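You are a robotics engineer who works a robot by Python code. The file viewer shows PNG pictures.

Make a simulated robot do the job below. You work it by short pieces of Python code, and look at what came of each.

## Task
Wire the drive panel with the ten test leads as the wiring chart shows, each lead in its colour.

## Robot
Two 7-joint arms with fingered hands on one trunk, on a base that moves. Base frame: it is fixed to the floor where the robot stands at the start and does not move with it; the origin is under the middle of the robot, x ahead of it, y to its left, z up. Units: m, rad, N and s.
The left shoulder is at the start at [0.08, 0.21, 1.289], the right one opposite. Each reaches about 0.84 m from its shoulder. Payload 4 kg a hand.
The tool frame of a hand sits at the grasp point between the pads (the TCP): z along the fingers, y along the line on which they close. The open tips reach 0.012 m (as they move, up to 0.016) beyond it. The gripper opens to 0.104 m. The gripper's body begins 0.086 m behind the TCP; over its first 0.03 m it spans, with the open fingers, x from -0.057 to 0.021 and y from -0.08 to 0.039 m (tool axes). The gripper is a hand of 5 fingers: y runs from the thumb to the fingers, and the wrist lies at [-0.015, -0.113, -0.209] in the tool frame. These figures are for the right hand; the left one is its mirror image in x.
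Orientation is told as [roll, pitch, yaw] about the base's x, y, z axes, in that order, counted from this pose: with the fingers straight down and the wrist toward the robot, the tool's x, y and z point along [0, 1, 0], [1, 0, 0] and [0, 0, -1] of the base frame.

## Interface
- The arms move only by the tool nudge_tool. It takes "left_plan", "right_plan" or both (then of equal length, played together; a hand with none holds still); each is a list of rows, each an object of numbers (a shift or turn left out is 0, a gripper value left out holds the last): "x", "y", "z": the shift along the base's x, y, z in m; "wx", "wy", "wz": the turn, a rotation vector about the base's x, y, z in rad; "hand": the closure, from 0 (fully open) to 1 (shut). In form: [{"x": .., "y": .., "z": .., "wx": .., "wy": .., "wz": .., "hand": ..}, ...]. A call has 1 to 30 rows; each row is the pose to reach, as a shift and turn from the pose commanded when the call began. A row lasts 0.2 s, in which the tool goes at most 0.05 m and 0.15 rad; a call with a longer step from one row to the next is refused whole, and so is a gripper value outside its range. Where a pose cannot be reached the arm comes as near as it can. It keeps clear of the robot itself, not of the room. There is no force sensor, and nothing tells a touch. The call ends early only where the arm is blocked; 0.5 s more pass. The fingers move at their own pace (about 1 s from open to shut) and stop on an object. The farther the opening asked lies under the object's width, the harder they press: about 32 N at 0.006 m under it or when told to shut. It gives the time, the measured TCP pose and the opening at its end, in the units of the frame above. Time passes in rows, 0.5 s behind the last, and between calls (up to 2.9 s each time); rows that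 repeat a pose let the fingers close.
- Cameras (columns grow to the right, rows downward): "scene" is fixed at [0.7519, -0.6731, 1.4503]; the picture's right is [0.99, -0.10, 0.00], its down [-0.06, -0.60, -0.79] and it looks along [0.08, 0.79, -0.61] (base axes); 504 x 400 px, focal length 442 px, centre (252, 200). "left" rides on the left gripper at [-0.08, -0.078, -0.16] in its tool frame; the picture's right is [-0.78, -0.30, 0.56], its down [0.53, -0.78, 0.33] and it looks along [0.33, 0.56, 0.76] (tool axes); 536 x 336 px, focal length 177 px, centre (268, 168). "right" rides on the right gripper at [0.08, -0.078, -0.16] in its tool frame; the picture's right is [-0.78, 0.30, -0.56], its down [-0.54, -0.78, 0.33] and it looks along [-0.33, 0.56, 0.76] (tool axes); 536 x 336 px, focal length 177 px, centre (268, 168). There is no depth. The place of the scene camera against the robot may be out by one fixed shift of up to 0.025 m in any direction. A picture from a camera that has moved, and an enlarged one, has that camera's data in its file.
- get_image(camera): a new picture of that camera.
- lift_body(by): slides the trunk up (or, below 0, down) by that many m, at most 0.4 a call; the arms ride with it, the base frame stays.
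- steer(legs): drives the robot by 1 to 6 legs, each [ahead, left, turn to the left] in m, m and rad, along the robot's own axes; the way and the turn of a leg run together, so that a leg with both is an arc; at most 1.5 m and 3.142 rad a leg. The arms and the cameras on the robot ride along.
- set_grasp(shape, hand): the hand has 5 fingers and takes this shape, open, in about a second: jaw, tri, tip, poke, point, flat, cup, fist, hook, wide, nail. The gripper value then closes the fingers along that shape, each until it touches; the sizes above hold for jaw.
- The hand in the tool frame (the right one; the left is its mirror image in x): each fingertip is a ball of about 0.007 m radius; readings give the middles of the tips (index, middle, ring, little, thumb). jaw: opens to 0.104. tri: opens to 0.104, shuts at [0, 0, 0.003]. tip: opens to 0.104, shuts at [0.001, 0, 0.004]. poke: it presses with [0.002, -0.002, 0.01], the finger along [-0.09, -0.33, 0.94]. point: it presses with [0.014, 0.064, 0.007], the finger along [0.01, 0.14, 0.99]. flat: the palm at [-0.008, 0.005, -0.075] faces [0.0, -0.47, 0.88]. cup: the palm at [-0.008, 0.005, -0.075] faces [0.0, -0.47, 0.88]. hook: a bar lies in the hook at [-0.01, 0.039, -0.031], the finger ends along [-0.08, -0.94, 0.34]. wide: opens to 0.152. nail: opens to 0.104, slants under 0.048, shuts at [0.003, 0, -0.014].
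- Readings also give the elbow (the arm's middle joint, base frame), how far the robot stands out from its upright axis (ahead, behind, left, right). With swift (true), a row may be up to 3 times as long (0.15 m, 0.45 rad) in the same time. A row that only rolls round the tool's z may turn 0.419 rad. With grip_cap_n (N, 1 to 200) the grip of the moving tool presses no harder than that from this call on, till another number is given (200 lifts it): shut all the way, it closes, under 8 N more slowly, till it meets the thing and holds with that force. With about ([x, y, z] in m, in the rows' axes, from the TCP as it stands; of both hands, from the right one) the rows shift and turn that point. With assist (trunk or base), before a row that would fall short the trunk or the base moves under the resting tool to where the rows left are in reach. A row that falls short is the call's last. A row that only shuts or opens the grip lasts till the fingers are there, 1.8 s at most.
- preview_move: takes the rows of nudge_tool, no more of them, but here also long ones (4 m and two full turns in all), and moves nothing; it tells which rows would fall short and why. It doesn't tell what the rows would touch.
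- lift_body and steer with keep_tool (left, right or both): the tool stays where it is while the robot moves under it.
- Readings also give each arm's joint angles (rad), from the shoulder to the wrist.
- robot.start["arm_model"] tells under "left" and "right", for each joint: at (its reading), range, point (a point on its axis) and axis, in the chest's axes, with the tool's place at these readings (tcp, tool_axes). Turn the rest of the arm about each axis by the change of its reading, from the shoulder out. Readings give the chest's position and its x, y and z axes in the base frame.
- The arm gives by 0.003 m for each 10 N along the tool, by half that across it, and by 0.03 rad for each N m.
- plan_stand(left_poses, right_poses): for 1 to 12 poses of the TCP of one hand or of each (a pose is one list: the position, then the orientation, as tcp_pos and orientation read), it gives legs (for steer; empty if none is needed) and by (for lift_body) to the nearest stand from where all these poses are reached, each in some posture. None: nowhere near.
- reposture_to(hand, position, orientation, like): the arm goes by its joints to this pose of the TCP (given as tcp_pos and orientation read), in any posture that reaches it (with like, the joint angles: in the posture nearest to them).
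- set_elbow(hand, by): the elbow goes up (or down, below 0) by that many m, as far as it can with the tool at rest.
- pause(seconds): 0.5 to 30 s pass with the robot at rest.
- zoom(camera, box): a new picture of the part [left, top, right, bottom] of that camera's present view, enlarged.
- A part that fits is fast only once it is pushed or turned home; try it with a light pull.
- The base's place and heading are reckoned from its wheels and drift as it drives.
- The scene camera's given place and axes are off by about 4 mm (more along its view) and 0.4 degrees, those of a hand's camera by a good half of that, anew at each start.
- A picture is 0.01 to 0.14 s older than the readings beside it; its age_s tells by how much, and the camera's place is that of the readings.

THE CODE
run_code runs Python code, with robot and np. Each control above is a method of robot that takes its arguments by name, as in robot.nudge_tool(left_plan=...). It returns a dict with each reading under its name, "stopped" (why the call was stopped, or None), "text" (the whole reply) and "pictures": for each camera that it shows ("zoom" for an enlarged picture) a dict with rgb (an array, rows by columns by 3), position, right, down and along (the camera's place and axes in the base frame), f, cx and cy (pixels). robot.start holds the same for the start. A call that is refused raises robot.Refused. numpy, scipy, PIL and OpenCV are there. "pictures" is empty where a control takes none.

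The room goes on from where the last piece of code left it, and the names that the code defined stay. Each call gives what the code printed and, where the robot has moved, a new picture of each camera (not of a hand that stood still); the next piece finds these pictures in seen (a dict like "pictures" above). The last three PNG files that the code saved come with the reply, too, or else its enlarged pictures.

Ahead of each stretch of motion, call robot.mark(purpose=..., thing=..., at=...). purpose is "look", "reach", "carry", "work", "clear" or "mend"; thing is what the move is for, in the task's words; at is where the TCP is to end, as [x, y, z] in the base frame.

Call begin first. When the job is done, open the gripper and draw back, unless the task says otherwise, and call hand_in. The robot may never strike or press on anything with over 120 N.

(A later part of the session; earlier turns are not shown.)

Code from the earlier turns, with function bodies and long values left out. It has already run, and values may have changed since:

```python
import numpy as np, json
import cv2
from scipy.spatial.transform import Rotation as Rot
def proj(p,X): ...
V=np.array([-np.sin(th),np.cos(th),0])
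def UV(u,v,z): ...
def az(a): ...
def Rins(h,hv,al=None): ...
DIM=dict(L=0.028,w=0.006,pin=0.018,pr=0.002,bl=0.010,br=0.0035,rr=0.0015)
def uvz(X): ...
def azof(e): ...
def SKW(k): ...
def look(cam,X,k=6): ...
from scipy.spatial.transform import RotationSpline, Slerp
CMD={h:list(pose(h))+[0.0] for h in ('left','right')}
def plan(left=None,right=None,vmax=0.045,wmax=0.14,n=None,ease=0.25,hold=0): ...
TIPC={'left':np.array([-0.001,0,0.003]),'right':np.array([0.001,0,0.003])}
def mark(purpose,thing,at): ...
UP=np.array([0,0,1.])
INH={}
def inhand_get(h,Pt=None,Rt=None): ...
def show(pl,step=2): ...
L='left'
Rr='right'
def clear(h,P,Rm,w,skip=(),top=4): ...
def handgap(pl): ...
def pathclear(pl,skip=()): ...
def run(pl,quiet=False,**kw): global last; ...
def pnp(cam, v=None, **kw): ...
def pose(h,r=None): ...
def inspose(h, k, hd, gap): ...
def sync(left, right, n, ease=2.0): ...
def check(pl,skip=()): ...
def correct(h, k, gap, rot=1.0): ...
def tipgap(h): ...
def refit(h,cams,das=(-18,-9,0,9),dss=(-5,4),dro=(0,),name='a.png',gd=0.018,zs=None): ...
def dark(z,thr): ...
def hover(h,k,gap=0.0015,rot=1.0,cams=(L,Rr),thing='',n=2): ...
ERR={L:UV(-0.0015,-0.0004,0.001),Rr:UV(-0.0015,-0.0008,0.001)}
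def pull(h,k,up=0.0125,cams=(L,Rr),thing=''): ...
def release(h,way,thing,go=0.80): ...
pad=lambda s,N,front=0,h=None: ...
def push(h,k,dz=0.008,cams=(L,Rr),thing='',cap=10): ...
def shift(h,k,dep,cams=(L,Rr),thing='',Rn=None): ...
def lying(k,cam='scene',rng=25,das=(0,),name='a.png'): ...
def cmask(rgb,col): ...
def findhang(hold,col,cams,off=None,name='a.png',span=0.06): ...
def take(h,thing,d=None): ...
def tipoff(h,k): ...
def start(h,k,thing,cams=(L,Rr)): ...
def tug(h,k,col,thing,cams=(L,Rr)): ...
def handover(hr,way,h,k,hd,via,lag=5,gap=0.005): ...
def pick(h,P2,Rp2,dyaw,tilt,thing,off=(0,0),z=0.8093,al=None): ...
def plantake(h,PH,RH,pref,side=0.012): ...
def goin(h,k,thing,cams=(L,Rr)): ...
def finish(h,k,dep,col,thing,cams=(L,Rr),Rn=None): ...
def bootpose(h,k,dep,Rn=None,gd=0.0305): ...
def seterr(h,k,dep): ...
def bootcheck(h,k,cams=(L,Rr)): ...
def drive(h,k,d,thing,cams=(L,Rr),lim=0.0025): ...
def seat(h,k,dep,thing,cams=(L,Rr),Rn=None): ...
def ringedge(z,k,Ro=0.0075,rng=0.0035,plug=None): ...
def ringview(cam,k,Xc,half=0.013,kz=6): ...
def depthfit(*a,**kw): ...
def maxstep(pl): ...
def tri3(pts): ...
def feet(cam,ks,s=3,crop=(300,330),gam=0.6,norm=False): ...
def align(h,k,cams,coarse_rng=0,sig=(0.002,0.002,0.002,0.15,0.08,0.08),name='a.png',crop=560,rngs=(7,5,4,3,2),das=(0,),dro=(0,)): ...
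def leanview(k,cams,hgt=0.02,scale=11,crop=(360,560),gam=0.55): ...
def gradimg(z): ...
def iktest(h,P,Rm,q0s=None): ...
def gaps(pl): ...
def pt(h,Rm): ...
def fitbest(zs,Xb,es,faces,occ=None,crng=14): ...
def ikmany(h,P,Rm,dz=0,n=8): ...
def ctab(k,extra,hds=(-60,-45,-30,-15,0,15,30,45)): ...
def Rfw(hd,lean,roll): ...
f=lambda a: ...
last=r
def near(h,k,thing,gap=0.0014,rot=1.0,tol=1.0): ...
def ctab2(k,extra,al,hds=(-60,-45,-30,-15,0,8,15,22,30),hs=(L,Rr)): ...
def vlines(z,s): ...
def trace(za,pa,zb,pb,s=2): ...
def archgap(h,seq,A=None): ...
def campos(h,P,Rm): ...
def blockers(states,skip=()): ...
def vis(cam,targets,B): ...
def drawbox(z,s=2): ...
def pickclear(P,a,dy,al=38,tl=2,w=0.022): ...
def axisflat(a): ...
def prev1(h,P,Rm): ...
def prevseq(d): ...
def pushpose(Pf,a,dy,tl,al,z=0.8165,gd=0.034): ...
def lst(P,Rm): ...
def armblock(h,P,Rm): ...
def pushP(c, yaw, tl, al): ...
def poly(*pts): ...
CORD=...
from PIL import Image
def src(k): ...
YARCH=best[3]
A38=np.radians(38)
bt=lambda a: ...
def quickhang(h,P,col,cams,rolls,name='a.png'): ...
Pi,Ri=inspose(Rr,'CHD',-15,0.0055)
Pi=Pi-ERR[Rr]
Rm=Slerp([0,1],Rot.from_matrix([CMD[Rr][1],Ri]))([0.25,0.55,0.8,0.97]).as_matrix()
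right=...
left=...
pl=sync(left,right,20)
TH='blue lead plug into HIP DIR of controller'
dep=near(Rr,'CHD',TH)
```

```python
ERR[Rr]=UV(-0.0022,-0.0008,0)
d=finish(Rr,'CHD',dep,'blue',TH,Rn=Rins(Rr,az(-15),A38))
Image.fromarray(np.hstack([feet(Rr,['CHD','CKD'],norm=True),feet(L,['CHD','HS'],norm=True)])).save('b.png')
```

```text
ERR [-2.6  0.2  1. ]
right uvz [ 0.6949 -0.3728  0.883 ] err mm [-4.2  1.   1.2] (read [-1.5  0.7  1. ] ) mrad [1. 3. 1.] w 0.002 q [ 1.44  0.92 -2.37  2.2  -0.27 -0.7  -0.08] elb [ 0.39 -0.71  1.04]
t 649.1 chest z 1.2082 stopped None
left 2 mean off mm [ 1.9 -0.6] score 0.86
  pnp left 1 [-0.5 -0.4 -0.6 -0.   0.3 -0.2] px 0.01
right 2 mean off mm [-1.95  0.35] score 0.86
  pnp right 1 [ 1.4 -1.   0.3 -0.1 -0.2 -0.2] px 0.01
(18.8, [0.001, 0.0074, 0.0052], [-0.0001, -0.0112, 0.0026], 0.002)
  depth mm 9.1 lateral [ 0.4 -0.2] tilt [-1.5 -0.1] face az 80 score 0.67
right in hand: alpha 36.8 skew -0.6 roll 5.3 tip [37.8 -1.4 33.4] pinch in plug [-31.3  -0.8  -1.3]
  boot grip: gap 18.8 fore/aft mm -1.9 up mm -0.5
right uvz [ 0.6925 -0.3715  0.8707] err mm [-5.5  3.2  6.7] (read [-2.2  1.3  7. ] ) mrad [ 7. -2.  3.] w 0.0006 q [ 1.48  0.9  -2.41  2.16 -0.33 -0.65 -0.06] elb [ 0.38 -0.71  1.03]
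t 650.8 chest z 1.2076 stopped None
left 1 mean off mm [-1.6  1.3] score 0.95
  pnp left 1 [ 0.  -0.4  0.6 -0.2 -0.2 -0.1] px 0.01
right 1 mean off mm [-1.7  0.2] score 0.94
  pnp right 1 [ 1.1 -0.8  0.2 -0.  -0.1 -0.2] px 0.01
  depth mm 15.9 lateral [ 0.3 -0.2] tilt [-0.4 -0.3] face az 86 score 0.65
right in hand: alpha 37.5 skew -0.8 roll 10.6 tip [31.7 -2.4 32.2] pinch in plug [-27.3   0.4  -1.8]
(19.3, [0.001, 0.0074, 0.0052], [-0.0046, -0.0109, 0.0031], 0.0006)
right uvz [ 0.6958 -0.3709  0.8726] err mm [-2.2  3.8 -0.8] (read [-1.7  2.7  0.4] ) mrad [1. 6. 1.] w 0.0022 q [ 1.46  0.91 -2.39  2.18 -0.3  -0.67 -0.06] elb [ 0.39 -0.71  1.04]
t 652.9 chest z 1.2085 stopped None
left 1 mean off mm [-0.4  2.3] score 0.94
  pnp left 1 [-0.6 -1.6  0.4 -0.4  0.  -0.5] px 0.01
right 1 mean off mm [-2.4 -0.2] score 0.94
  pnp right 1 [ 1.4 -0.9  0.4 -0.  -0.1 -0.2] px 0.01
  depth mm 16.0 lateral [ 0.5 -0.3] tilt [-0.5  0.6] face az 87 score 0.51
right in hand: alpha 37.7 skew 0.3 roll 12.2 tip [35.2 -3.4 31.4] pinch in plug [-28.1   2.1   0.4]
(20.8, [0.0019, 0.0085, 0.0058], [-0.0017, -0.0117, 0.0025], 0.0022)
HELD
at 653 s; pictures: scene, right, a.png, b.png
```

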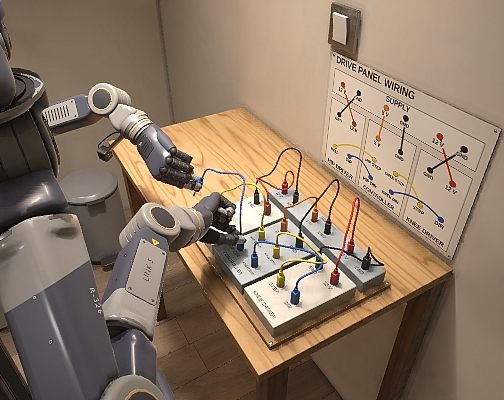

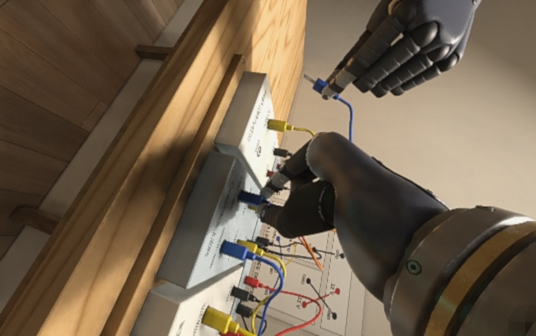

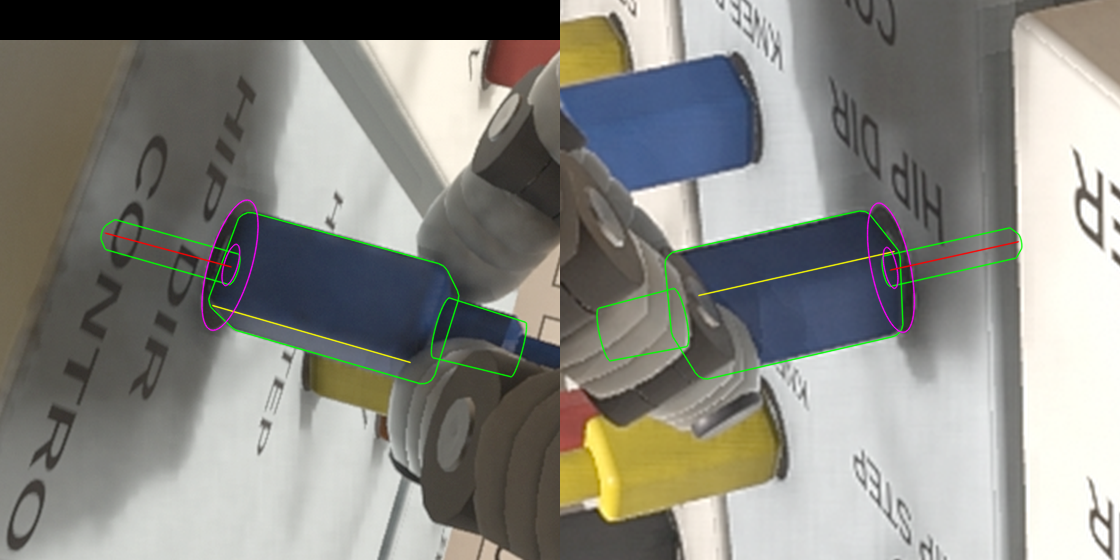

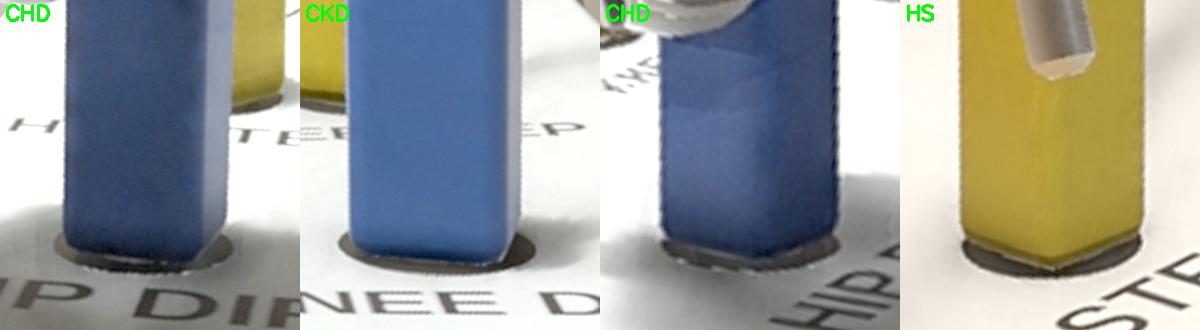

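```python
refit(L,[L,Rr],das=(-6,0,6),dss=(-3,3),name='a.png'); print(tipgap(L))
keepI=INH[L]
PS=UV(0.680,-0.300,SKW('HD')[2]); X=SKW('HD'); print(uvz(X))
for hl in (8,12,16):
    Rl=Rins(L,az(hl),A38); Pl=X+UP*(0.002+0.0163+0.0185)-Rl@TIPC[L]; Pb=X+UP*0.031-Rl@TIPC[L]
    print(hl,clear(L,Pl-UP*0.011,Rl,0.018,top=3),clear(L,Pb-UP*0.004,Rl,0.008,top=2),archgap(L,[(Pl,Rl,0.85),(Pb,Rl,0.85)],YARCH))
hl=12; Rl=Rins(L,az(hl),A38); Pl=X+UP*(0.002+0.0163+0.0185)-Rl@TIPC[L]
Rs=Rfw(5,74,-90); Ps=PS+UP*0.005-Rs@(INH[L][0]+INH[L][1][:,0]*DIM['pin']); print(uvz(Ps),clear(L,Ps-UP*0.008,Rs,0.012,top=4),uvz(campos(L,Ps,Rs)))
tg=[X,X+UP*0.008,X+UP*0.018,X+UP*0.026]; tg2=[PS,PS+UP*0.008,PS+UP*0.018]; res=[]; keep=list(CMD[L])
for u in (0.60,0.62,0.64,0.66,0.68,0.70):
  for v in (-0.50,-0.48,-0.46,-0.44):
    for zz in (0.89,0.91,0.93,0.96,0.99):
      for hd in (-10,0,10,20,30):
        P=UV(u,v,zz); Rm=Rfw(hd,54,90)
        cl=clear(Rr,P,Rm,0.026,top=1)[0][0]; ag=archgap(Rr,[(P,Rm,0.75)],CORD)[0]
        if cl<18 or ag<18: continue
        CMD[L]=[Pl,Rl,1]; g=handgap({Rr:[(P,Rm,1)]}); CMD[L]=[Ps,Rs,1]; g=min(g,handgap({Rr:[(P,Rm,1)]}))
        if g<0.03: continue
        c=campos(Rr,P,Rm); B=blockers({L:(Pl,Rl,0.012),Rr:(P,Rm,0.026)}); vv=vis(c,tg,B); v2=vis(c,tg2,blockers({L:(Ps,Rs,0.012),Rr:(P,Rm,0.026)}))
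        q=Rm.T@(X-c); al_=q@[-0.33,0.56,0.76]; px=(268+177*(q@[-0.78,0.30,-0.56])/al_,168+177*(q@[-0.54,-0.78,0.33])/al_)
        if not(30<px[0]<500 and 25<px[1]<310): continue
        res.append((round(float(min(vv[:3].min(),v2[:2].min())),1),vv.round().tolist(),v2.round().tolist(),u,v,zz,hd,g,cl,ag,'az',round(azof(c-X)),'el',round(np.degrees(np.arcsin((c-X)[2]/np.linalg.norm(c-X)))),'d',round(float(np.linalg.norm(c-X)),2),np.round(px)))
CMD[L]=keep; res.sort(key=lambda a:-a[0])
for r in res[:25]: print(r)
```

```text
scores [0.7, 0.51, 0.51, 0.49, 0.46, 0.42]
left in hand: alpha 9.9 skew 0.6 roll -5.1 tip [-34.4   0.9  15.2] pinch in plug [-18.3   1.    4.5]
(22.6, [-0.0007, 0.0124, 0.0052], [-0.0014, -0.0102, 0.0043], 0.0031)
[ 0.714  -0.3118  0.842 ]
8 [(9.1, 'HS', 'thumb tip'), (12.0, 'HS', 'thumb prox'), (16.4, 'CHD', 'index mid')] [(12.9, 'HS', 'thumb tip'), (14.1, 'HS', 'thumb prox')] [16, 16]
12 [(10.1, 'HS', 'thumb tip'), (14.0, 'HS', 'thumb prox'), (14.7, 'CHD', 'index mid')] [(14.0, 'HS', 'thumb tip'), (15.9, 'HS', 'thumb prox')] [18, 18]
16 [(11.3, 'HS', 'thumb tip'), (13.2, 'CHD', 'index mid'), (13.2, 'CHD', 'index prox')] [(14.9, 'HS', 'thumb tip'), (15.3, 'CHD', 'index mid')] [18, 19]
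[ 0.6748 -0.2995  0.8843] [(24.2, 'blocks', 'thumb tip'), (25.4, 'blocks', 'index tip'), (25.9, 'HS', 'thumb tip'), (26.6, 'blocks', 'index mid')] [ 0.4929 -0.2372  0.8515]
(15.1, [23.0, 20.0, 15.0, 10.0], [24.0, 18.0, 11.0], 0.62, -0.44, 0.89, -10, 0.048, 45.7, 68, 'az', -148, 'el', 13, 'd', 0.34, array([264., 144.]))
(15.0, [25.0, 22.0, 15.0, 9.0], [27.0, 20.0, 12.0], 0.6, -0.48, 0.89, -10, 0.092, 58.5, 92, 'az', -145, 'el', 12, 'd', 0.38, array([271., 133.]))
(15.0, [27.0, 23.0, 15.0, 9.0], [25.0, 19.0, 11.0], 0.62, -0.46, 0.89, -10, 0.066, 45.7, 68, 'az', -145, 'el', 13, 'd', 0.35, array([268., 135.]))
(14.9, [28.0, 23.0, 15.0, 9.0], [24.0, 18.0, 10.0], 0.64, -0.44, 0.89, -10, 0.04, 38.6, 48, 'az', -146, 'el', 14, 'd', 0.32, array([264., 137.]))
(14.8, [28.0, 23.0, 15.0, 9.0], [27.0, 21.0, 13.0], 0.6, -0.5, 0.89, -10, 0.11, 58.5, 100, 'az', -142, 'el', 11, 'd', 0.39, array([274., 126.]))
(14.8, [30.0, 23.0, 15.0, 9.0], [22.0, 16.0, 8.0], 0.6, -0.46, 0.91, -10, 0.071, 73.3, 91, 'az', -147, 'el', 15, 'd', 0.37, array([259., 139.]))
(14.8, [29.0, 23.0, 15.0, 9.0], [26.0, 20.0, 12.0], 0.62, -0.48, 0.89, -10, 0.084, 45.8, 73, 'az', -143, 'el', 12, 'd', 0.36, array([271., 127.]))
(14.7, [22.0, 19.0, 15.0, 10.0], [26.0, 20.0, 12.0], 0.6, -0.46, 0.89, -10, 0.073, 58.4, 88, 'az', -147, 'el', 12, 'd', 0.37, array([268., 141.]))
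(14.7, [28.0, 23.0, 15.0, 10.0], [21.0, 15.0, 7.0], 0.6, -0.44, 0.91, -10, 0.052, 73.3, 91, 'az', -150, 'el', 16, 'd', 0.36, array([256., 147.]))
(14.7, [30.0, 23.0, 15.0, 9.0], [25.0, 19.0, 11.0], 0.64, -0.46, 0.89, -10, 0.058, 38.6, 48, 'az', -143, 'el', 13, 'd', 0.33, array([267., 129.]))
(14.7, [30.0, 23.0, 15.0, 9.0], [23.0, 17.0, 10.0], 0.66, -0.44, 0.89, -10, 0.034, 24.4, 29, 'az', -144, 'el', 15, 'd', 0.31, array([263., 130.]))
(14.6, [30.0, 23.0, 15.0, 9.0], [23.0, 17.0, 9.0], 0.6, -0.48, 0.91, -10, 0.09, 73.4, 94, 'az', -145, 'el', 15, 'd', 0.38, array([262., 131.]))
(14.6, [30.0, 23.0, 15.0, 9.0], [27.0, 20.0, 12.0], 0.62, -0.5, 0.89, -10, 0.102, 45.8, 83, 'az', -140, 'el', 12, 'd', 0.37, array([273., 120.]))
(14.6, [29.0, 23.0, 15.0, 9.0], [21.0, 15.0, 7.0], 0.62, -0.46, 0.91, -10, 0.064, 63.4, 71, 'az', -145, 'el', 16, 'd', 0.36, array([258., 133.]))
(14.6, [30.0, 23.0, 15.0, 9.0], [26.0, 19.0, 11.0], 0.64, -0.48, 0.89, -10, 0.077, 38.6, 55, 'az', -141, 'el', 13, 'd', 0.35, array([270., 120.]))
(14.5, [30.0, 23.0, 14.0, 9.0], [24.0, 18.0, 9.0], 0.6, -0.5, 0.91, -10, 0.108, 73.4, 101, 'az', -142, 'el', 14, 'd', 0.39, array([265., 124.]))
(14.5, [30.0, 23.0, 14.0, 9.0], [24.0, 18.0, 10.0], 0.66, -0.46, 0.89, -10, 0.052, 24.3, 29, 'az', -141, 'el', 14, 'd', 0.32, array([266., 121.]))
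(14.4, [22.0, 19.0, 14.0, 9.0], [23.0, 17.0, 9.0], 0.6, -0.46, 0.91, 0, 0.077, 75.1, 94, 'az', -142, 'el', 15, 'd', 0.38, array([257., 154.]))
(14.4, [29.0, 22.0, 14.0, 9.0], [22.0, 16.0, 8.0], 0.62, -0.48, 0.91, -10, 0.082, 63.5, 75, 'az', -143, 'el', 15, 'd', 0.37, array([261., 125.]))
(14.4, [30.0, 23.0, 14.0, 9.0], [26.0, 20.0, 12.0], 0.64, -0.5, 0.89, -10, 0.096, 38.6, 66, 'az', -138, 'el', 12, 'd', 0.36, array([273., 113.]))
(14.3, [25.0, 21.0, 14.0, 9.0], [22.0, 16.0, 8.0], 0.62, -0.44, 0.91, 0, 0.049, 64.3, 75, 'az', -143, 'el', 16, 'd', 0.35, array([253., 155.]))
(14.3, [23.0, 20.0, 14.0, 9.0], [26.0, 19.0, 11.0], 0.64, -0.46, 0.89, 0, 0.063, 38.6, 52, 'az', -138, 'el', 13, 'd', 0.35, array([265., 143.]))
(14.3, [29.0, 22.0, 14.0, 9.0], [21.0, 15.0, 7.0], 0.64, -0.46, 0.91, -10, 0.056, 50.4, 51, 'az', -143, 'el', 17, 'd', 0.34, array([257., 126.]))
(14.3, [29.0, 23.0, 14.0, 9.0], [25.0, 19.0, 11.0], 0.66, -0.48, 0.89, -10, 0.072, 33.8, 38, 'az', -138, 'el', 13, 'd', 0.33, array([270., 113.]))
(14.2, [25.0, 21.0, 14.0, 9.0], [24.0, 18.0, 9.0], 0.6, -0.48, 0.91, 0, 0.094, 75.1, 97, 'az', -140, 'el', 14, 'd', 0.39, array([260., 147.]))
at 653 s; pictures: a.png
```

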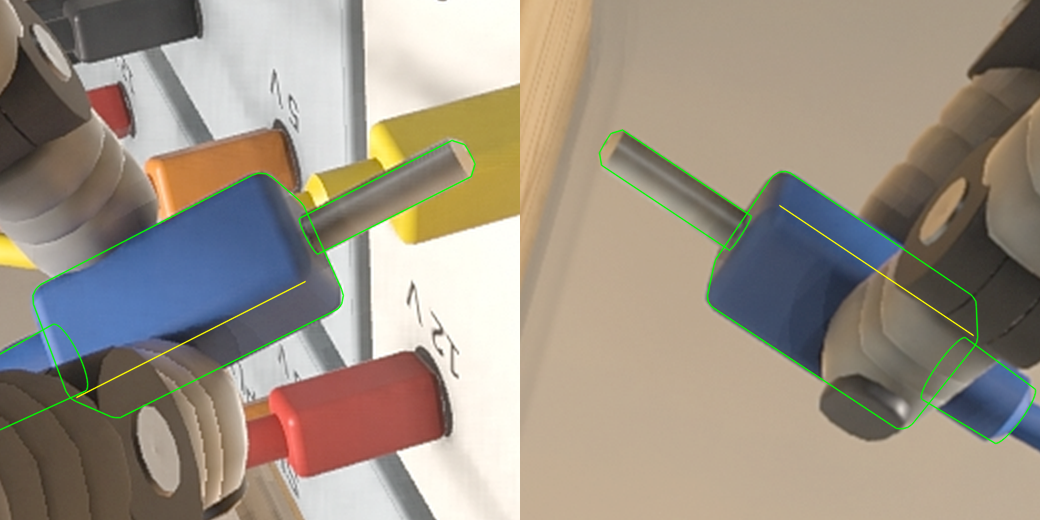

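```python
ERR[L]=UV(-0.0015,0.0,0.0015)
PS=UV(0.682,-0.302,SKW('HD')[2]); Rs=Rfw(10,69,-90); Ps=PS+UP*0.006-Rs@(INH[L][0]+INH[L][1][:,0]*DIM['pin'])-ERR[L]; print(uvz(Ps))
seqR=release(Rr,[(UV(0.658,-0.385,0.905),Rfw(-13,53,90),0.78),(UV(0.645,-0.43,0.91),Rfw(-10,54,90),0.76),(UV(0.648,-0.478,0.905),Rfw(-8,54,90),0.76)],'')
sl=Slerp([0,1],Rot.from_matrix([CMD[L][1],Rs]))
seqL=plan(left=[(UV(0.674,-0.265,0.915),sl(0.55).as_matrix()),(Ps+UP*0.012+V*0.004,sl(0.95).as_matrix()),(Ps,Rs)],vmax=0.018,wmax=0.09)[L]
N=max(len(seqR),len(seqL)+4); pl={L:pad(seqL,N,N-len(seqL),L),Rr:pad(seqR,N,0,Rr)}
print(gaps(pl)); check(pl,skip=('CHD',)); print(archgap(L,pl[L],YARCH),archgap(Rr,pl[Rr],CORD)); show(pl,4)
print(prevseq({L:[(Ps,Rs,1),(Ps,Rfw(10,50,-90),1),(Pl,Rl,1),(Pl-UP*0.015,Rl,1)]}))
```

```text
[ 0.6815 -0.3014  0.8841]
[0.066 0.066 0.06  0.077 0.113 0.139 0.143 0.128 0.114 0.1   0.087 0.081
 0.079]
left min margin 0.21 max err 0.0 max dq 0.35
right min margin 0.0 max err 0.0054 max dq 0.29
hand gap 0.06
left tightest ((24.7, 'HS', 'thumb tip'), 12)
right tightest ((20.4, 'CKD', 'thumb tip'), 0)
tcp dist [0.159 0.151 0.2   0.234 0.211 0.187 0.181]
left max step 0.015 0.09
right max step 0.038 0.044
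['every row is in reach']
[45, 45, 45, 45, 44, 40, 36, 35, 34, 28, 26, 29, 29] [26, 26, 36, 47, 53, 46, 49, 49, 49, 49, 49, 49, 49]
left min margin 0.21 max err 0.0 max dq 0.35
   [ 0.68  -0.222  0.915] [ 1.5   0.69 -2.02  2.12  1.13 -0.76 -1.73  0.    0.37]
   [ 0.679 -0.224  0.915] [ 1.29  0.99 -2.09  2.13  1.01 -0.44 -1.38  0.    0.43]
   [ 0.674 -0.269  0.915] [ 1.26  0.63 -2.35  2.16 -0.34 -0.7  -0.44  0.    0.21]
   [ 0.682 -0.301  0.884] [ 0.72  0.57 -2.24  1.92 -0.82 -1.1   0.11  0.    0.32]
right min margin 0.0 max err 0.0054 max dq 0.29
   [ 0.698 -0.375  0.873] [ 1.38  0.97 -2.38  2.17 -0.35 -0.69  0.06  0.    0.18]
   [ 0.646 -0.422  0.91 ] [ 1.54  1.35 -2.57  2.35 -0.72 -0.53  0.46  0.01  0.  ]
   [ 0.648 -0.478  0.905] [ 1.86  1.4  -2.46  2.25 -0.99 -0.07  0.66  0.    0.01]
   [ 0.648 -0.478  0.905] [ 1.86  1.4  -2.46  2.25 -0.99 -0.07  0.66  0.    0.01]
['every row is in reach']
at 653 s; pictures: scene
```

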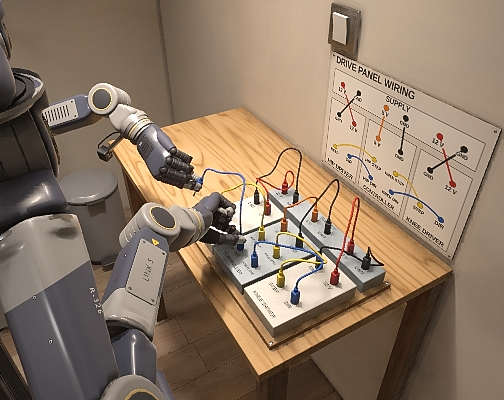

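```python
seqR=release(Rr,[(UV(0.662,-0.385,0.905),Rfw(-12,53,90),0.78),(UV(0.654,-0.43,0.913),Rfw(-8,54,90),0.76),(UV(0.655,-0.476,0.912),Rfw(-5,54,90),0.76)],'')
N=max(len(seqR),len(seqL)+4); pl={L:pad(seqL,N,N-len(seqL),L),Rr:pad(seqR,N,0,Rr)}
pv_=prevseq(pl); print(pv_,handgap(pl),archgap(Rr,pl[Rr],CORD)); pathclear(pl,('CHD',))
if 'every row' in pv_[0]:
    mark('mend','blue lead: right the plug that turned in the pinch',Ps); run(pl); pnp(L); pnp(Rr)
    refit(L,[L,Rr],das=(-6,0,6,12),dss=(-3,3),name='a.png'); print(tipgap(L))
    Pa,Ra=inhand_get(L); print('tip',uvz(Pa+Ra[:,0]*DIM['pin']),'over top mm',1000*((Pa+Ra[:,0]*DIM['pin'])[2]-PS[2]),'dir',uvz(Ra[:,0]))
    z1=look('scene',UV(0.70,-0.33,0.92),4); Image.fromarray(z1['rgb']).resize((1008,800),Image.LANCZOS).save('b.png')
```

```text
['every row is in reach'] 0.06 [26, 26, 36, 43, 44, 39, 43, 43, 43, 43, 43, 43, 43]
left tightest ((24.7, 'HS', 'thumb tip'), 12)
right tightest ((20.4, 'CKD', 'thumb tip'), 0)
left uvz [ 0.68   -0.3022  0.8863] err mm [-1.5 -0.8  2.2] (read [-1.6  0.3  2.2] ) mrad [ 4.  5. -4.] w 0.006 q [ 0.87  0.48 -2.29  1.93 -0.85 -1.02  0.01] elb [0.46 0.08 0.95]
right uvz [ 0.6517 -0.4742  0.9142] err mm [-3.3  1.8  2.2] (read [-0.6  0.5  3.2] ) mrad [ 5.  0. -1.] w 0.0251 q [ 1.84  1.42 -2.4   2.25 -0.34  0.    0.04] elb [ 0.28 -0.75  1.18]
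t 659.7 chest z 1.2085 stopped None
  pnp left 0 [0. 0. 0. 0. 0. 0.] px None
right 1 mean off mm [-1.5  0.8] score 0.93
  pnp right 1 [ 1.4 -0.5 -0.1 -0.2 -0.3 -0.8] px 0.01
  scores [0.59, 0.59, 0.59, 0.52, 0.52, 0.51, 0.42, 0.32]
left in hand: alpha 13.2 skew 1.0 roll -2.9 tip [-34.1   0.5  15.9] pinch in plug [-18.8   1.8   4. ]
(21.8, [-0.0007, 0.0124, 0.0052], [-0.001, -0.0093, 0.0027], 0.006)
tip [ 0.6826 -0.302   0.8488] over top mm 6.758041559130956 dir [-0.1332 -0.0349 -0.9905]
at 660 s; pictures: scene, right, left, a.png, b.png
```

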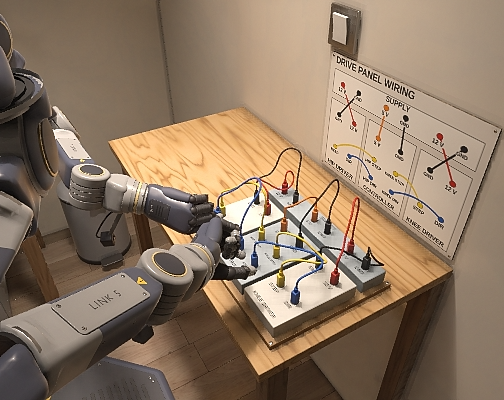

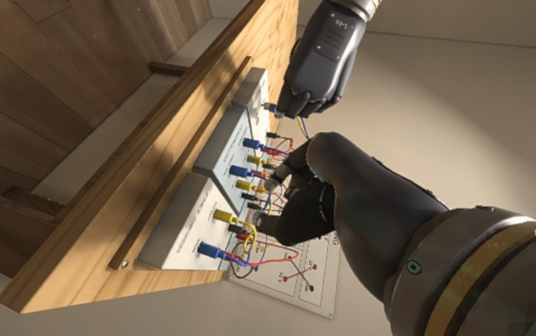

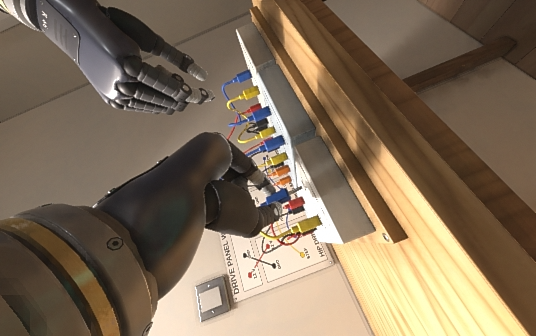

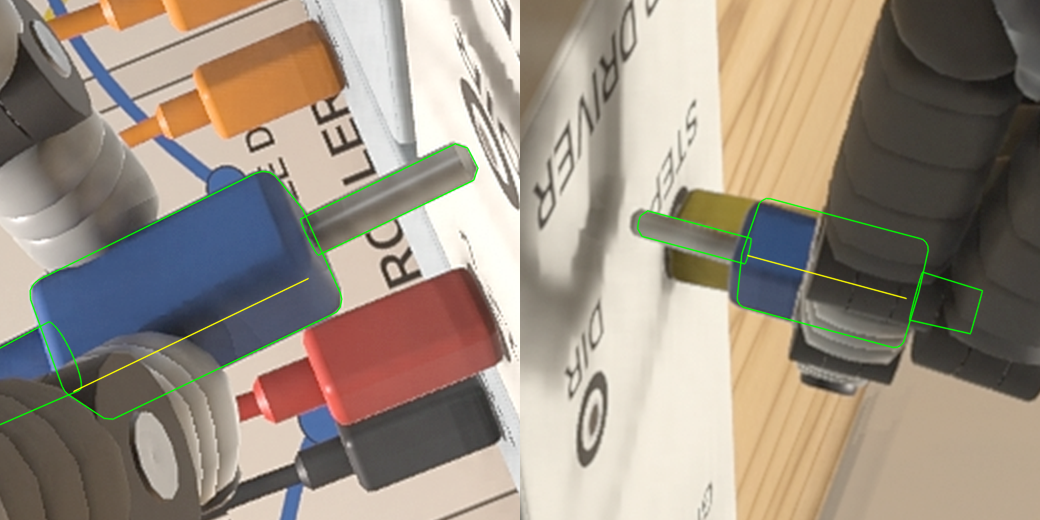

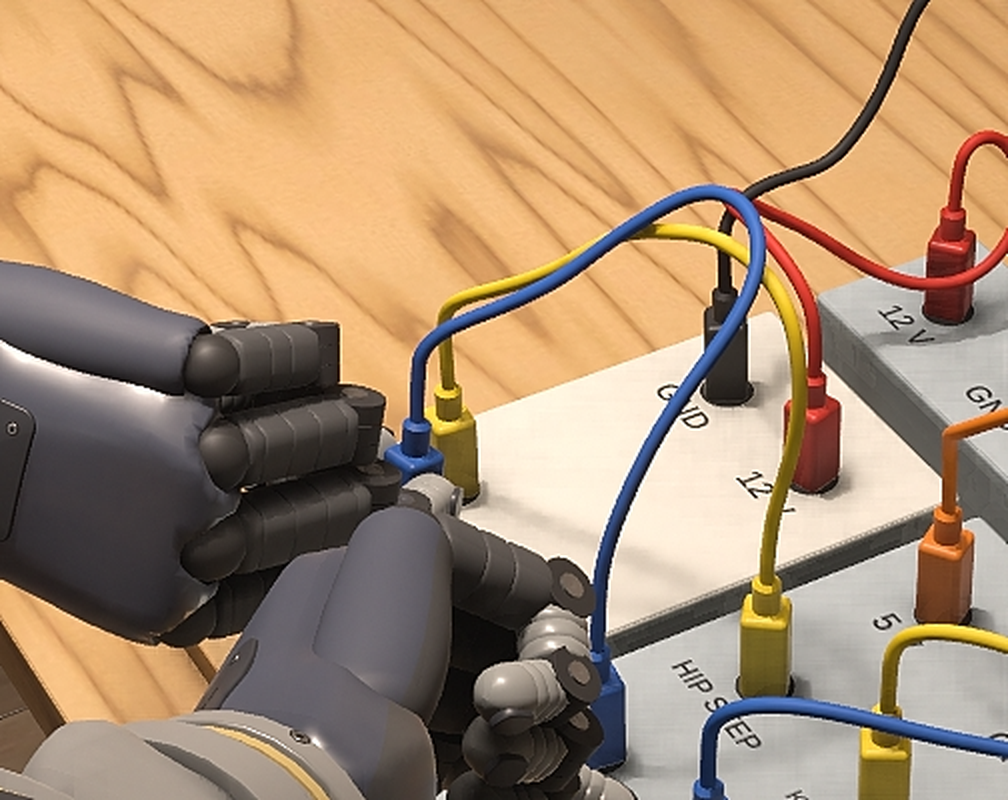

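```python
P0,R0,g=CMD[L]; P0=P0.copy(); mark('mend','blue lead: right the plug that turned in the pinch',P0-UP*0.008)
run({L:[(P0-UP*0.003,R0,1),(P0-UP*0.006,R0,1),(P0-UP*0.008,R0,1)]}); pnp(Rr)
refit(L,[L,Rr],das=(-3,3,8),dss=(-3,3),name='a.png'); print(tipgap(L))
Pa,Ra=inhand_get(L); tp=Pa+Ra[:,0]*DIM['pin']; print('tip',uvz(tp),'over top mm',1000*(tp[2]-PS[2]),'dir',uvz(Ra[:,0]))
def crop(z,X,w=70,s=6):
    c=proj(z,X).astype(int); im=z['rgb'][max(c[1]-w,0):c[1]+w,max(c[0]-w,0):c[0]+w]; return cv2.resize(im,(2*w*s//2*1,2*w*s//2*1),interpolation=cv2.INTER_CUBIC)
Image.fromarray(np.hstack([crop(look(c,tp,6),tp) for c in (L,Rr)])).save('b.png')
```

```text
left uvz [ 0.6787 -0.3018  0.8791] err mm [-2.8 -0.4  3. ] (read [ 0.5 -0.2  2.4] ) mrad [ 5.  2. -5.] w 0.006 q [ 0.87  0.49 -2.31  1.91 -0.87 -1.02  0.04] elb [0.46 0.08 0.95]
t 660.6 chest z 1.2086 stopped None
right 1 mean off mm [-1.5  0.7] score 0.93
  pnp right 1 [ 1.4 -0.5 -0.  -0.1 -0.3 -0.8] px 0.01
  scores [0.57, 0.57, 0.57, 0.48, 0.42, 0.41]
left in hand: alpha 11.0 skew -0.0 roll 1.9 tip [-33.5   0.7  16.1] pinch in plug [-18.1   0.7   5.7]
(21.8, [-0.0007, 0.0124, 0.0052], [-0.001, -0.0093, 0.0027], 0.006)
tip [ 0.6817 -0.3018  0.842 ] over top mm -0.00717937736938179 dir [-0.1721 -0.0233 -0.9848]
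at 661 s; pictures: scene, left, a.png, b.png
```

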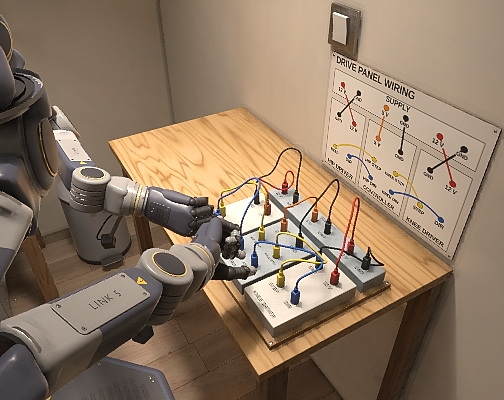

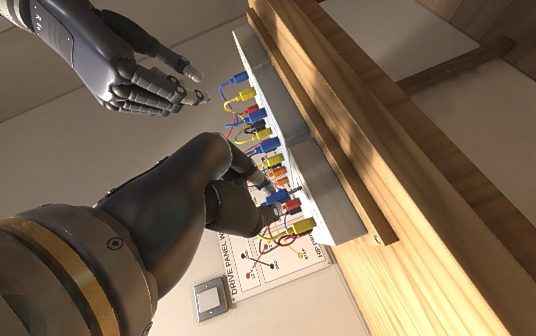

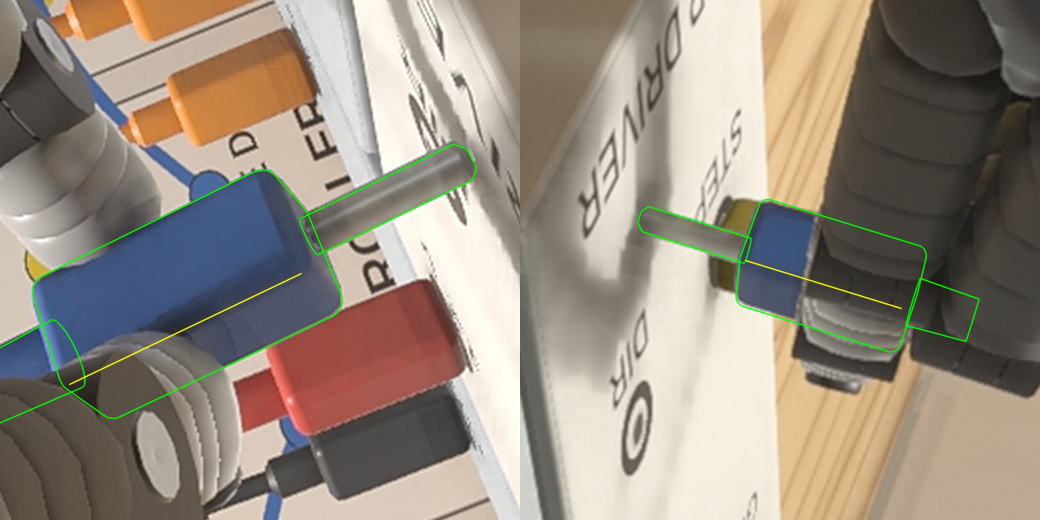

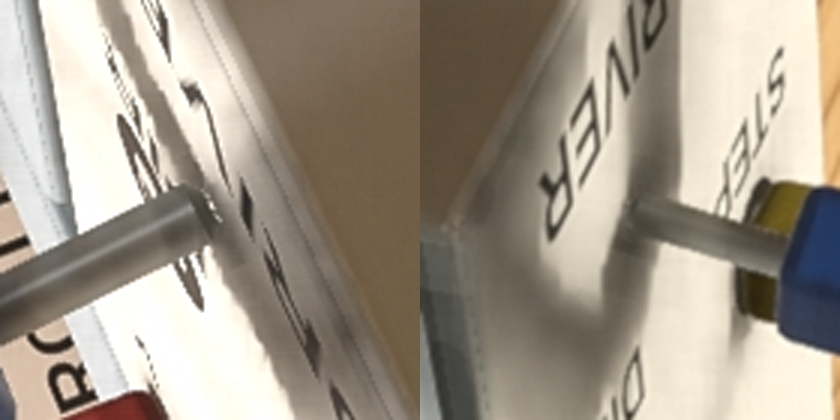

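```python
P0,R0,g=CMD[L]; P0=P0.copy(); Pt,Rt=pose(L); ft=np.array(last[L+'_fingertips']); Qt=(ft[0]+ft[4])/2
r=Pt+Rt@Qt-tp; Qc=P0+R0@Qt; Re=Rfw(12,52,-90); sl=Slerp([0,1],Rot.from_matrix([R0,Re])); yv=az(10-90)
e0=Ra[:,0]; sgn=1 if (Rot.from_rotvec(yv*0.1).apply(e0)@az(10))>e0@az(10) else -1; ang=np.degrees(np.arcsin(-e0@az(10)))+1.5; print('turn',ang,np.round(1000*uvz(r),1))
seq=[(P0-UP*0.0016,R0,1.0)]
for f in (0.1,0.3,0.55,0.8,0.95,1.0):
    Rm=sl(f).as_matrix(); Q=Qc+Rot.from_rotvec(sgn*yv*np.radians(ang*f)).apply(r)-r-UP*(0.0018+0.0004*f); seq.append((Q-Rm@Qt,Rm,1.0))
Pe=seq[-1][0]; dX=(SKW('HD')-tp)*[1,1,0]
seq+=[(Pe+UP*0.005,Re,1.0),(Pe+UP*0.010+dX*0.2,Re,1.0),(Pe+UP*0.011+dX*0.55,Re,1.0),(Pe+UP*0.010+dX*0.88,Re,1.0),(Pe+UP*0.008+dX,Re,1.0)]
pl={L:seq}; print([uvz(a[0]).round(4).tolist() for a in seq]); pv_=prevseq(pl); print(pv_,maxstep(pl),handgap(pl),archgap(L,seq,YARCH)); pathclear(pl)
TH='blue lead plug into DIR of hip driver'
if 'every row' in pv_[0]:
    run({L:seq[:7]},quiet=True); mark('carry',TH,seq[-1][0]); run({L:seq[7:]}); pnp(L); pnp(Rr); print(tipgap(L))
    refit(L,[L,Rr],das=(8,16,24,30),dss=(-3,3),name='b.png')
    zs=align(L,'HD',[L,Rr],coarse_rng=25,das=(-5,0,5))
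```

```text
turn 11.490183138103694 [ 0.5 -1.  34.9]
[[0.6815, -0.3014, 0.8745], [0.6809, -0.3016, 0.8743], [0.6797, -0.3018, 0.8744], [0.6781, -0.3021, 0.8744], [0.6766, -0.3024, 0.8743], [0.6757, -0.3025, 0.8742], [0.6754, -0.3026, 0.8741], [0.6754, -0.3026, 0.8791], [0.6819, -0.3046, 0.8841], [0.6932, -0.3081, 0.8851], [0.7038, -0.3114, 0.8841], [0.7077, -0.3126, 0.8821]]
['every row is in reach'] [(np.float64(0.012), 0.075)] 0.07 [29, 30, 31, 33, 35, 36, 36, 36, 31, 25, 22, 21]
left tightest ((18.4, 'HS', 'thumb tip'), 11)
left uvz [ 0.7065 -0.3123  0.8845] err mm [-1.2  0.3  2.4] (read [-1.4  0.1  1.1] ) mrad [ 1. -0. -5.] w 0.0037 q [ 0.73  0.34 -1.83  1.94 -0.34 -1.   -0.36] elb [0.43 0.04 0.93]
t 663.6 chest z 1.2086 stopped None
  pnp left 0 [0. 0. 0. 0. 0. 0.] px None
  pnp right 0 [0. 0. 0. 0. 0. 0.] px None
(23.0, [-0.0006, 0.0122, 0.0055], [-0.0012, -0.0106, 0.0023], 0.0037)
  scores [0.66, 0.65, 0.52, 0.51, 0.48, 0.48, 0.48, 0.28]
left in hand: alpha 28.0 skew 3.6 roll -0.7 tip [-28.5   1.7  22.4] pinch in plug [-16.8   1.2   3.4]
  rings [('left', 0.71, 1.76), ('right', 0.68, 1.85)]
left in hand: alpha 28.7 skew 3.9 roll 14.4 tip [-29.    3.7  23.3] pinch in plug [-17.8  -1.4   3.3]
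  score [0.6  0.91] tip-socket mm [-6.3 -3.9  5.2] tilt deg [-8.2 -5.7]
at 664 s; pictures: scene, left, b.png, a.png
```

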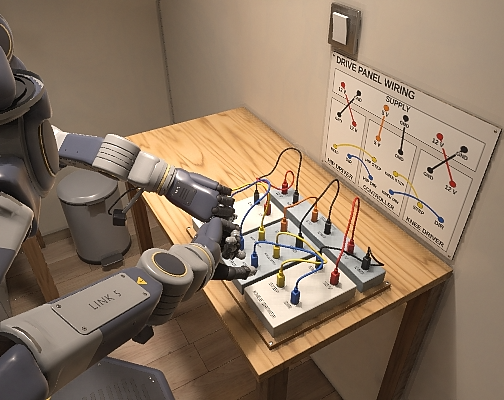

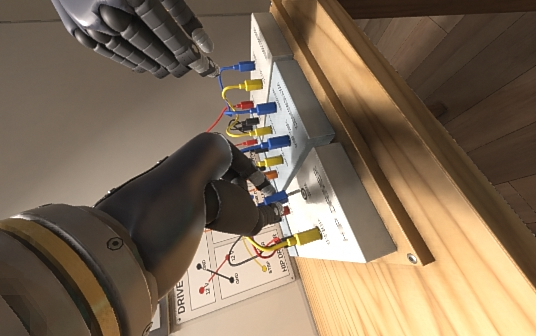

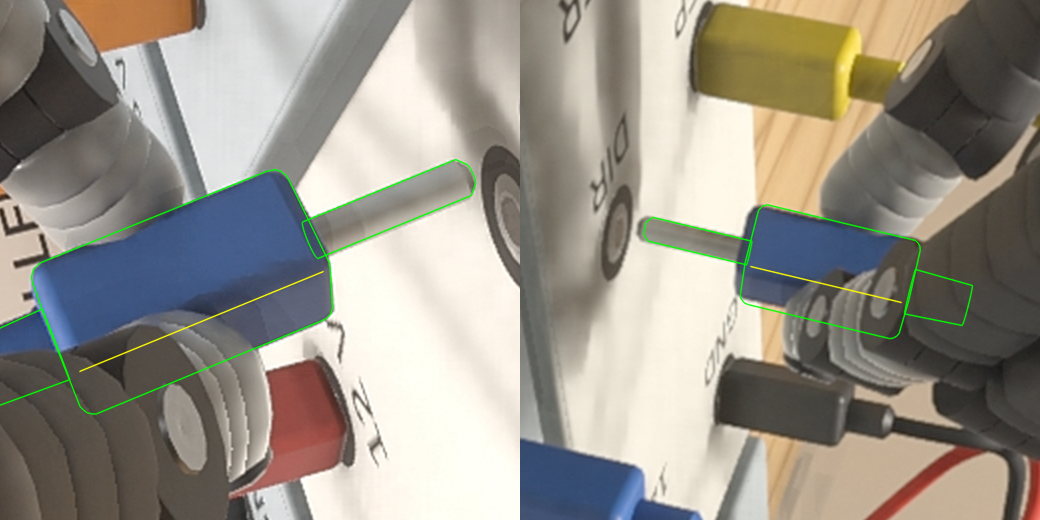

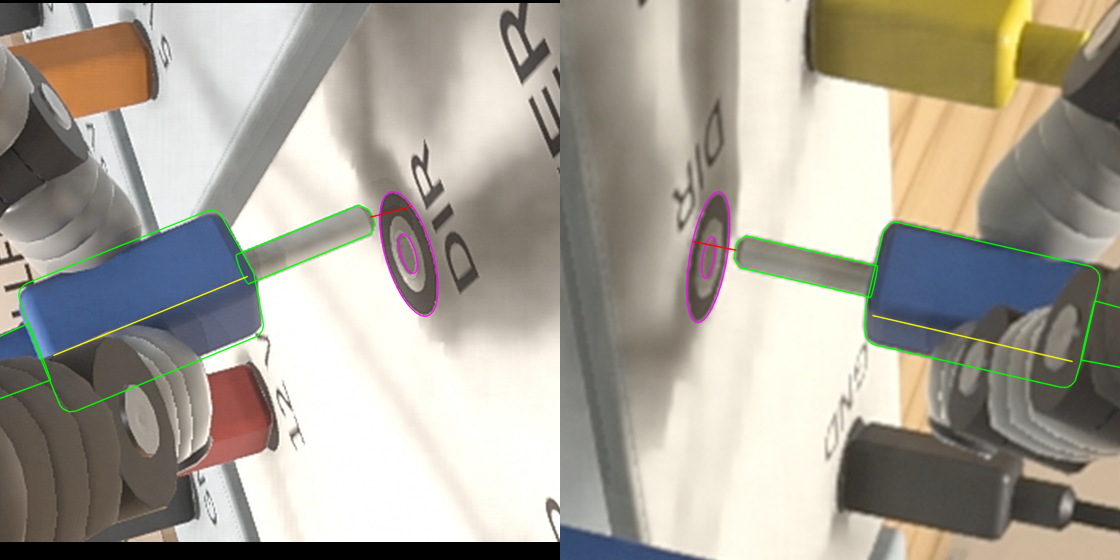

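```python
Pn,Rn=correct(L,'HD',0.0014,1.0); dp=pose(L)[0]-CMD[L][0]
c=clear(L,Pn+dp-UP*0.012,Rn,0.012,top=3); print(pt(L,Rn),uvz(Pn),c,uvz(campos(L,Pn,Rn)))
if c[0][0]>6:
    hover(L,'HD',gap=0.002,rot=1.0,thing=TH,n=3); print(tipoff(L,'HD'),tipgap(L))
```

```text
(-78, 61) [ 0.7086 -0.3124  0.8779] [(13.2, 'CHD', 'index mid'), (14.0, 'HS', 'thumb tip'), (14.6, 'CHD', 'index prox')] [ 0.5175 -0.2749  0.89  ]
  pnp left 0 [0. 0. 0. 0. 0. 0.] px None
  pnp right 0 [0. 0. 0. 0. 0. 0.] px None
left uvz [ 0.7074 -0.3117  0.8802] err mm [-1.2  0.7  1.7] (read [ 0.1  1.8 -0.9] ) mrad [-2. -3. -2.] w 0.0037 q [ 0.74  0.33 -1.94  1.89 -0.58 -1.   -0.3 ] elb [0.43 0.04 0.93]
t 664.6 chest z 1.2086 stopped None
  rings [('left', 0.66, 1.83), ('right', 0.67, 1.75)]
left in hand: alpha 29.1 skew 3.5 roll 7.5 tip [-28.7   3.7  23.5] pinch in plug [-17.6  -1.3   3.4]
  score [0.68 0.75] tip-socket mm [0.4 0.2 1.5] tilt deg [0.3 0.2]
[0.4 0.2 1.5] (23.0, [-0.0006, 0.0122, 0.0055], [-0.0012, -0.0106, 0.0023], 0.0037)
at 665 s; pictures: scene, left, a.png
```

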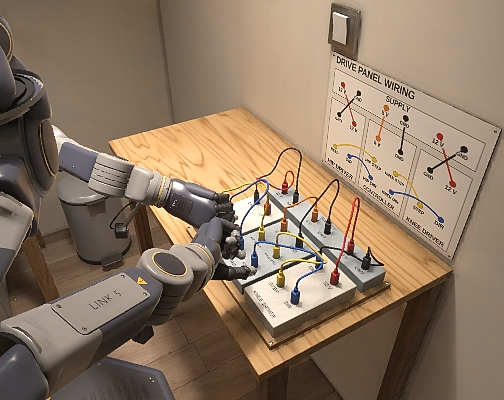

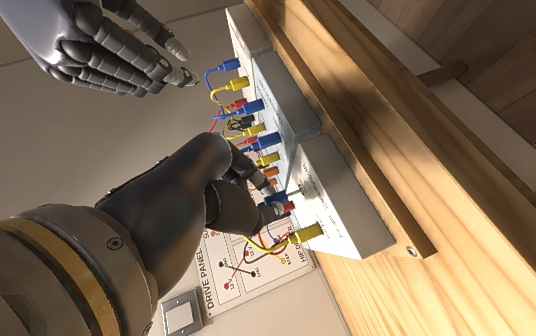

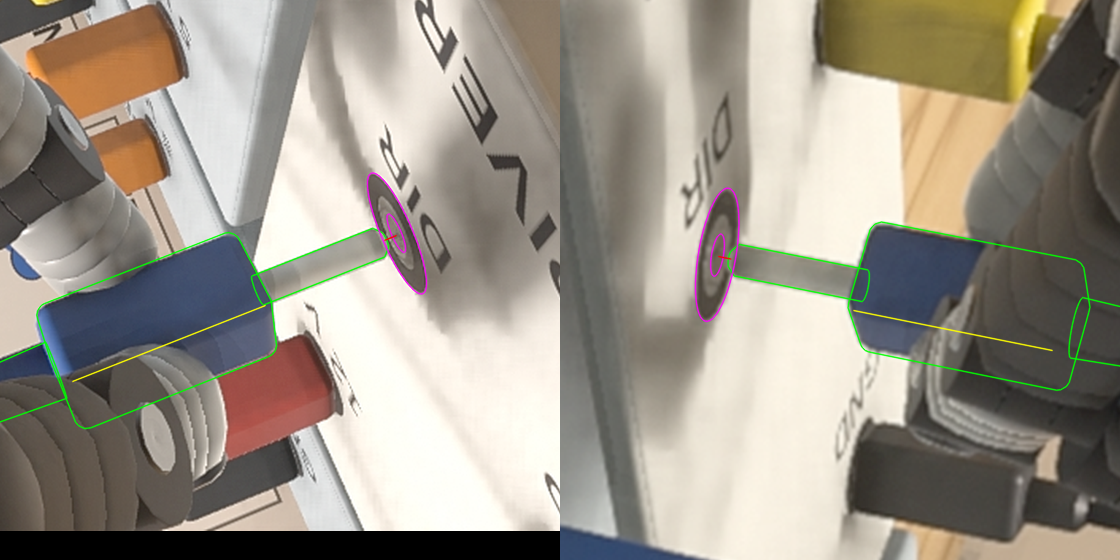

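```python
dep=start(L,'HD',TH); print(dep)
```

```text
pnp left 0 [0. 0. 0. 0. 0. 0.] px None
  pnp right 0 [0. 0. 0. 0. 0. 0.] px None
left uvz [ 0.7061 -0.3123  0.8761] err mm [-2.1  0.3  2.7] (read [-0.7 -0.6  2.2] ) mrad [-4. -4. -3.] w 0.004 q [ 0.74  0.34 -1.96  1.88 -0.59 -1.   -0.28] elb [0.43 0.04 0.93]
t 665.5 chest z 1.2086 stopped None
  rings [('left', 0.65, 1.65), ('right', 0.66, 1.8)]
left in hand: alpha 28.9 skew 1.0 roll 6.5 tip [-27.4   2.6  23.7] pinch in plug [-16.8  -1.2   3.9]
  score [0.61 0.65] tip-socket mm [-0.3  0.7 -1.4] tilt deg [-0.3  2.4]
NOT ENTERED
None
at 666 s; pictures: scene, left, a.png
```

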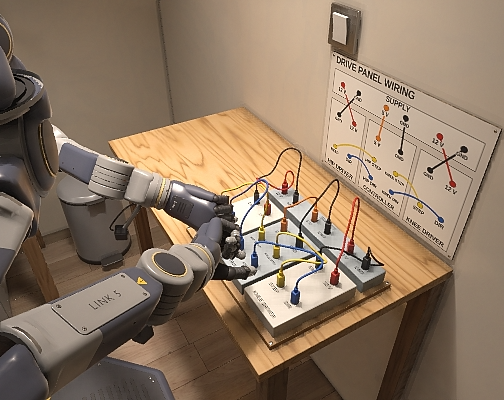

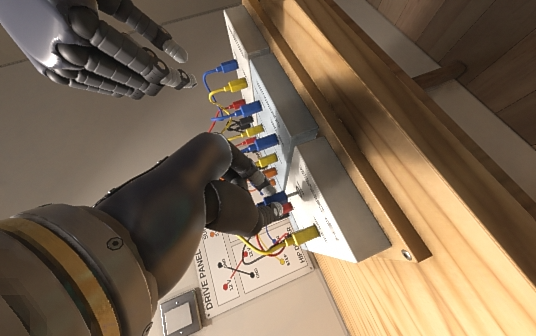

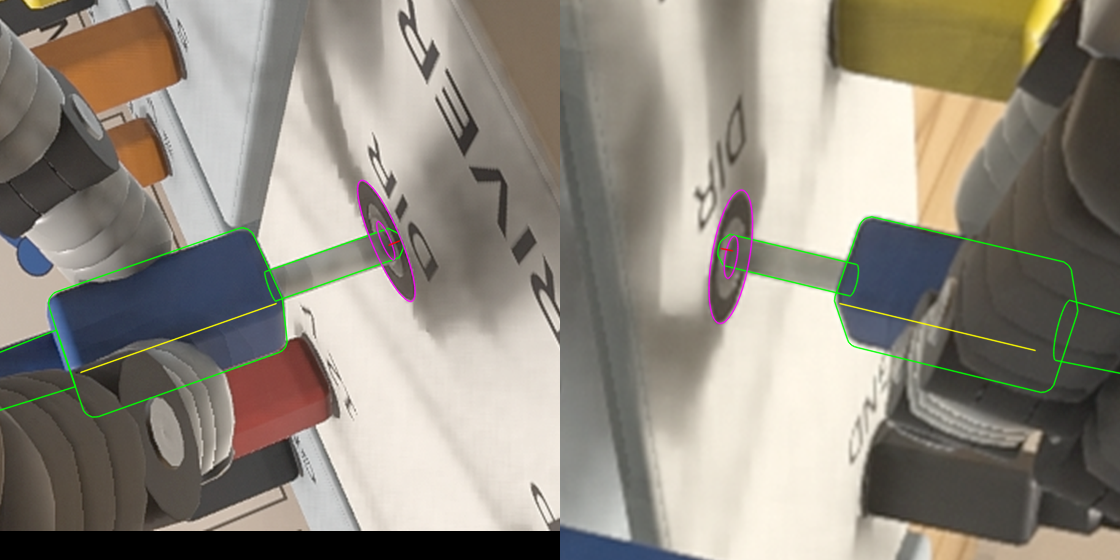

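```python
X=SKW('HD'); ims=[]
for c in (L,Rr):
    z=look(c,X+UP*0.004,6); q=proj(z,X); a=proj(z,X+UP*0.01)-q; px=z['f']/((X-z['position'])@z['along'])/1000
    ang=np.degrees(np.arctan2(a[0],-a[1])); M=cv2.getRotationMatrix2D((float(q[0]),float(q[1])),ang,28/px); M[:,2]+=np.array([280,330])-q
    im=cv2.warpAffine(z['rgb'],M,(560,500),flags=cv2.INTER_CUBIC).astype(float); lo,hi=np.percentile(im,0.5),np.percentile(im,97)
    ims.append((255*np.clip((im-lo*0.8)/(hi-lo*0.8),0,1)**0.8).astype(np.uint8))
Image.fromarray(np.hstack(ims)).save('a.png'); print(tipgap(L))
```

```text
(22.2, [-0.0006, 0.0122, 0.0055], [-0.0001, -0.0098, 0.0029], 0.004)
at 666 s; pictures: a.png
```

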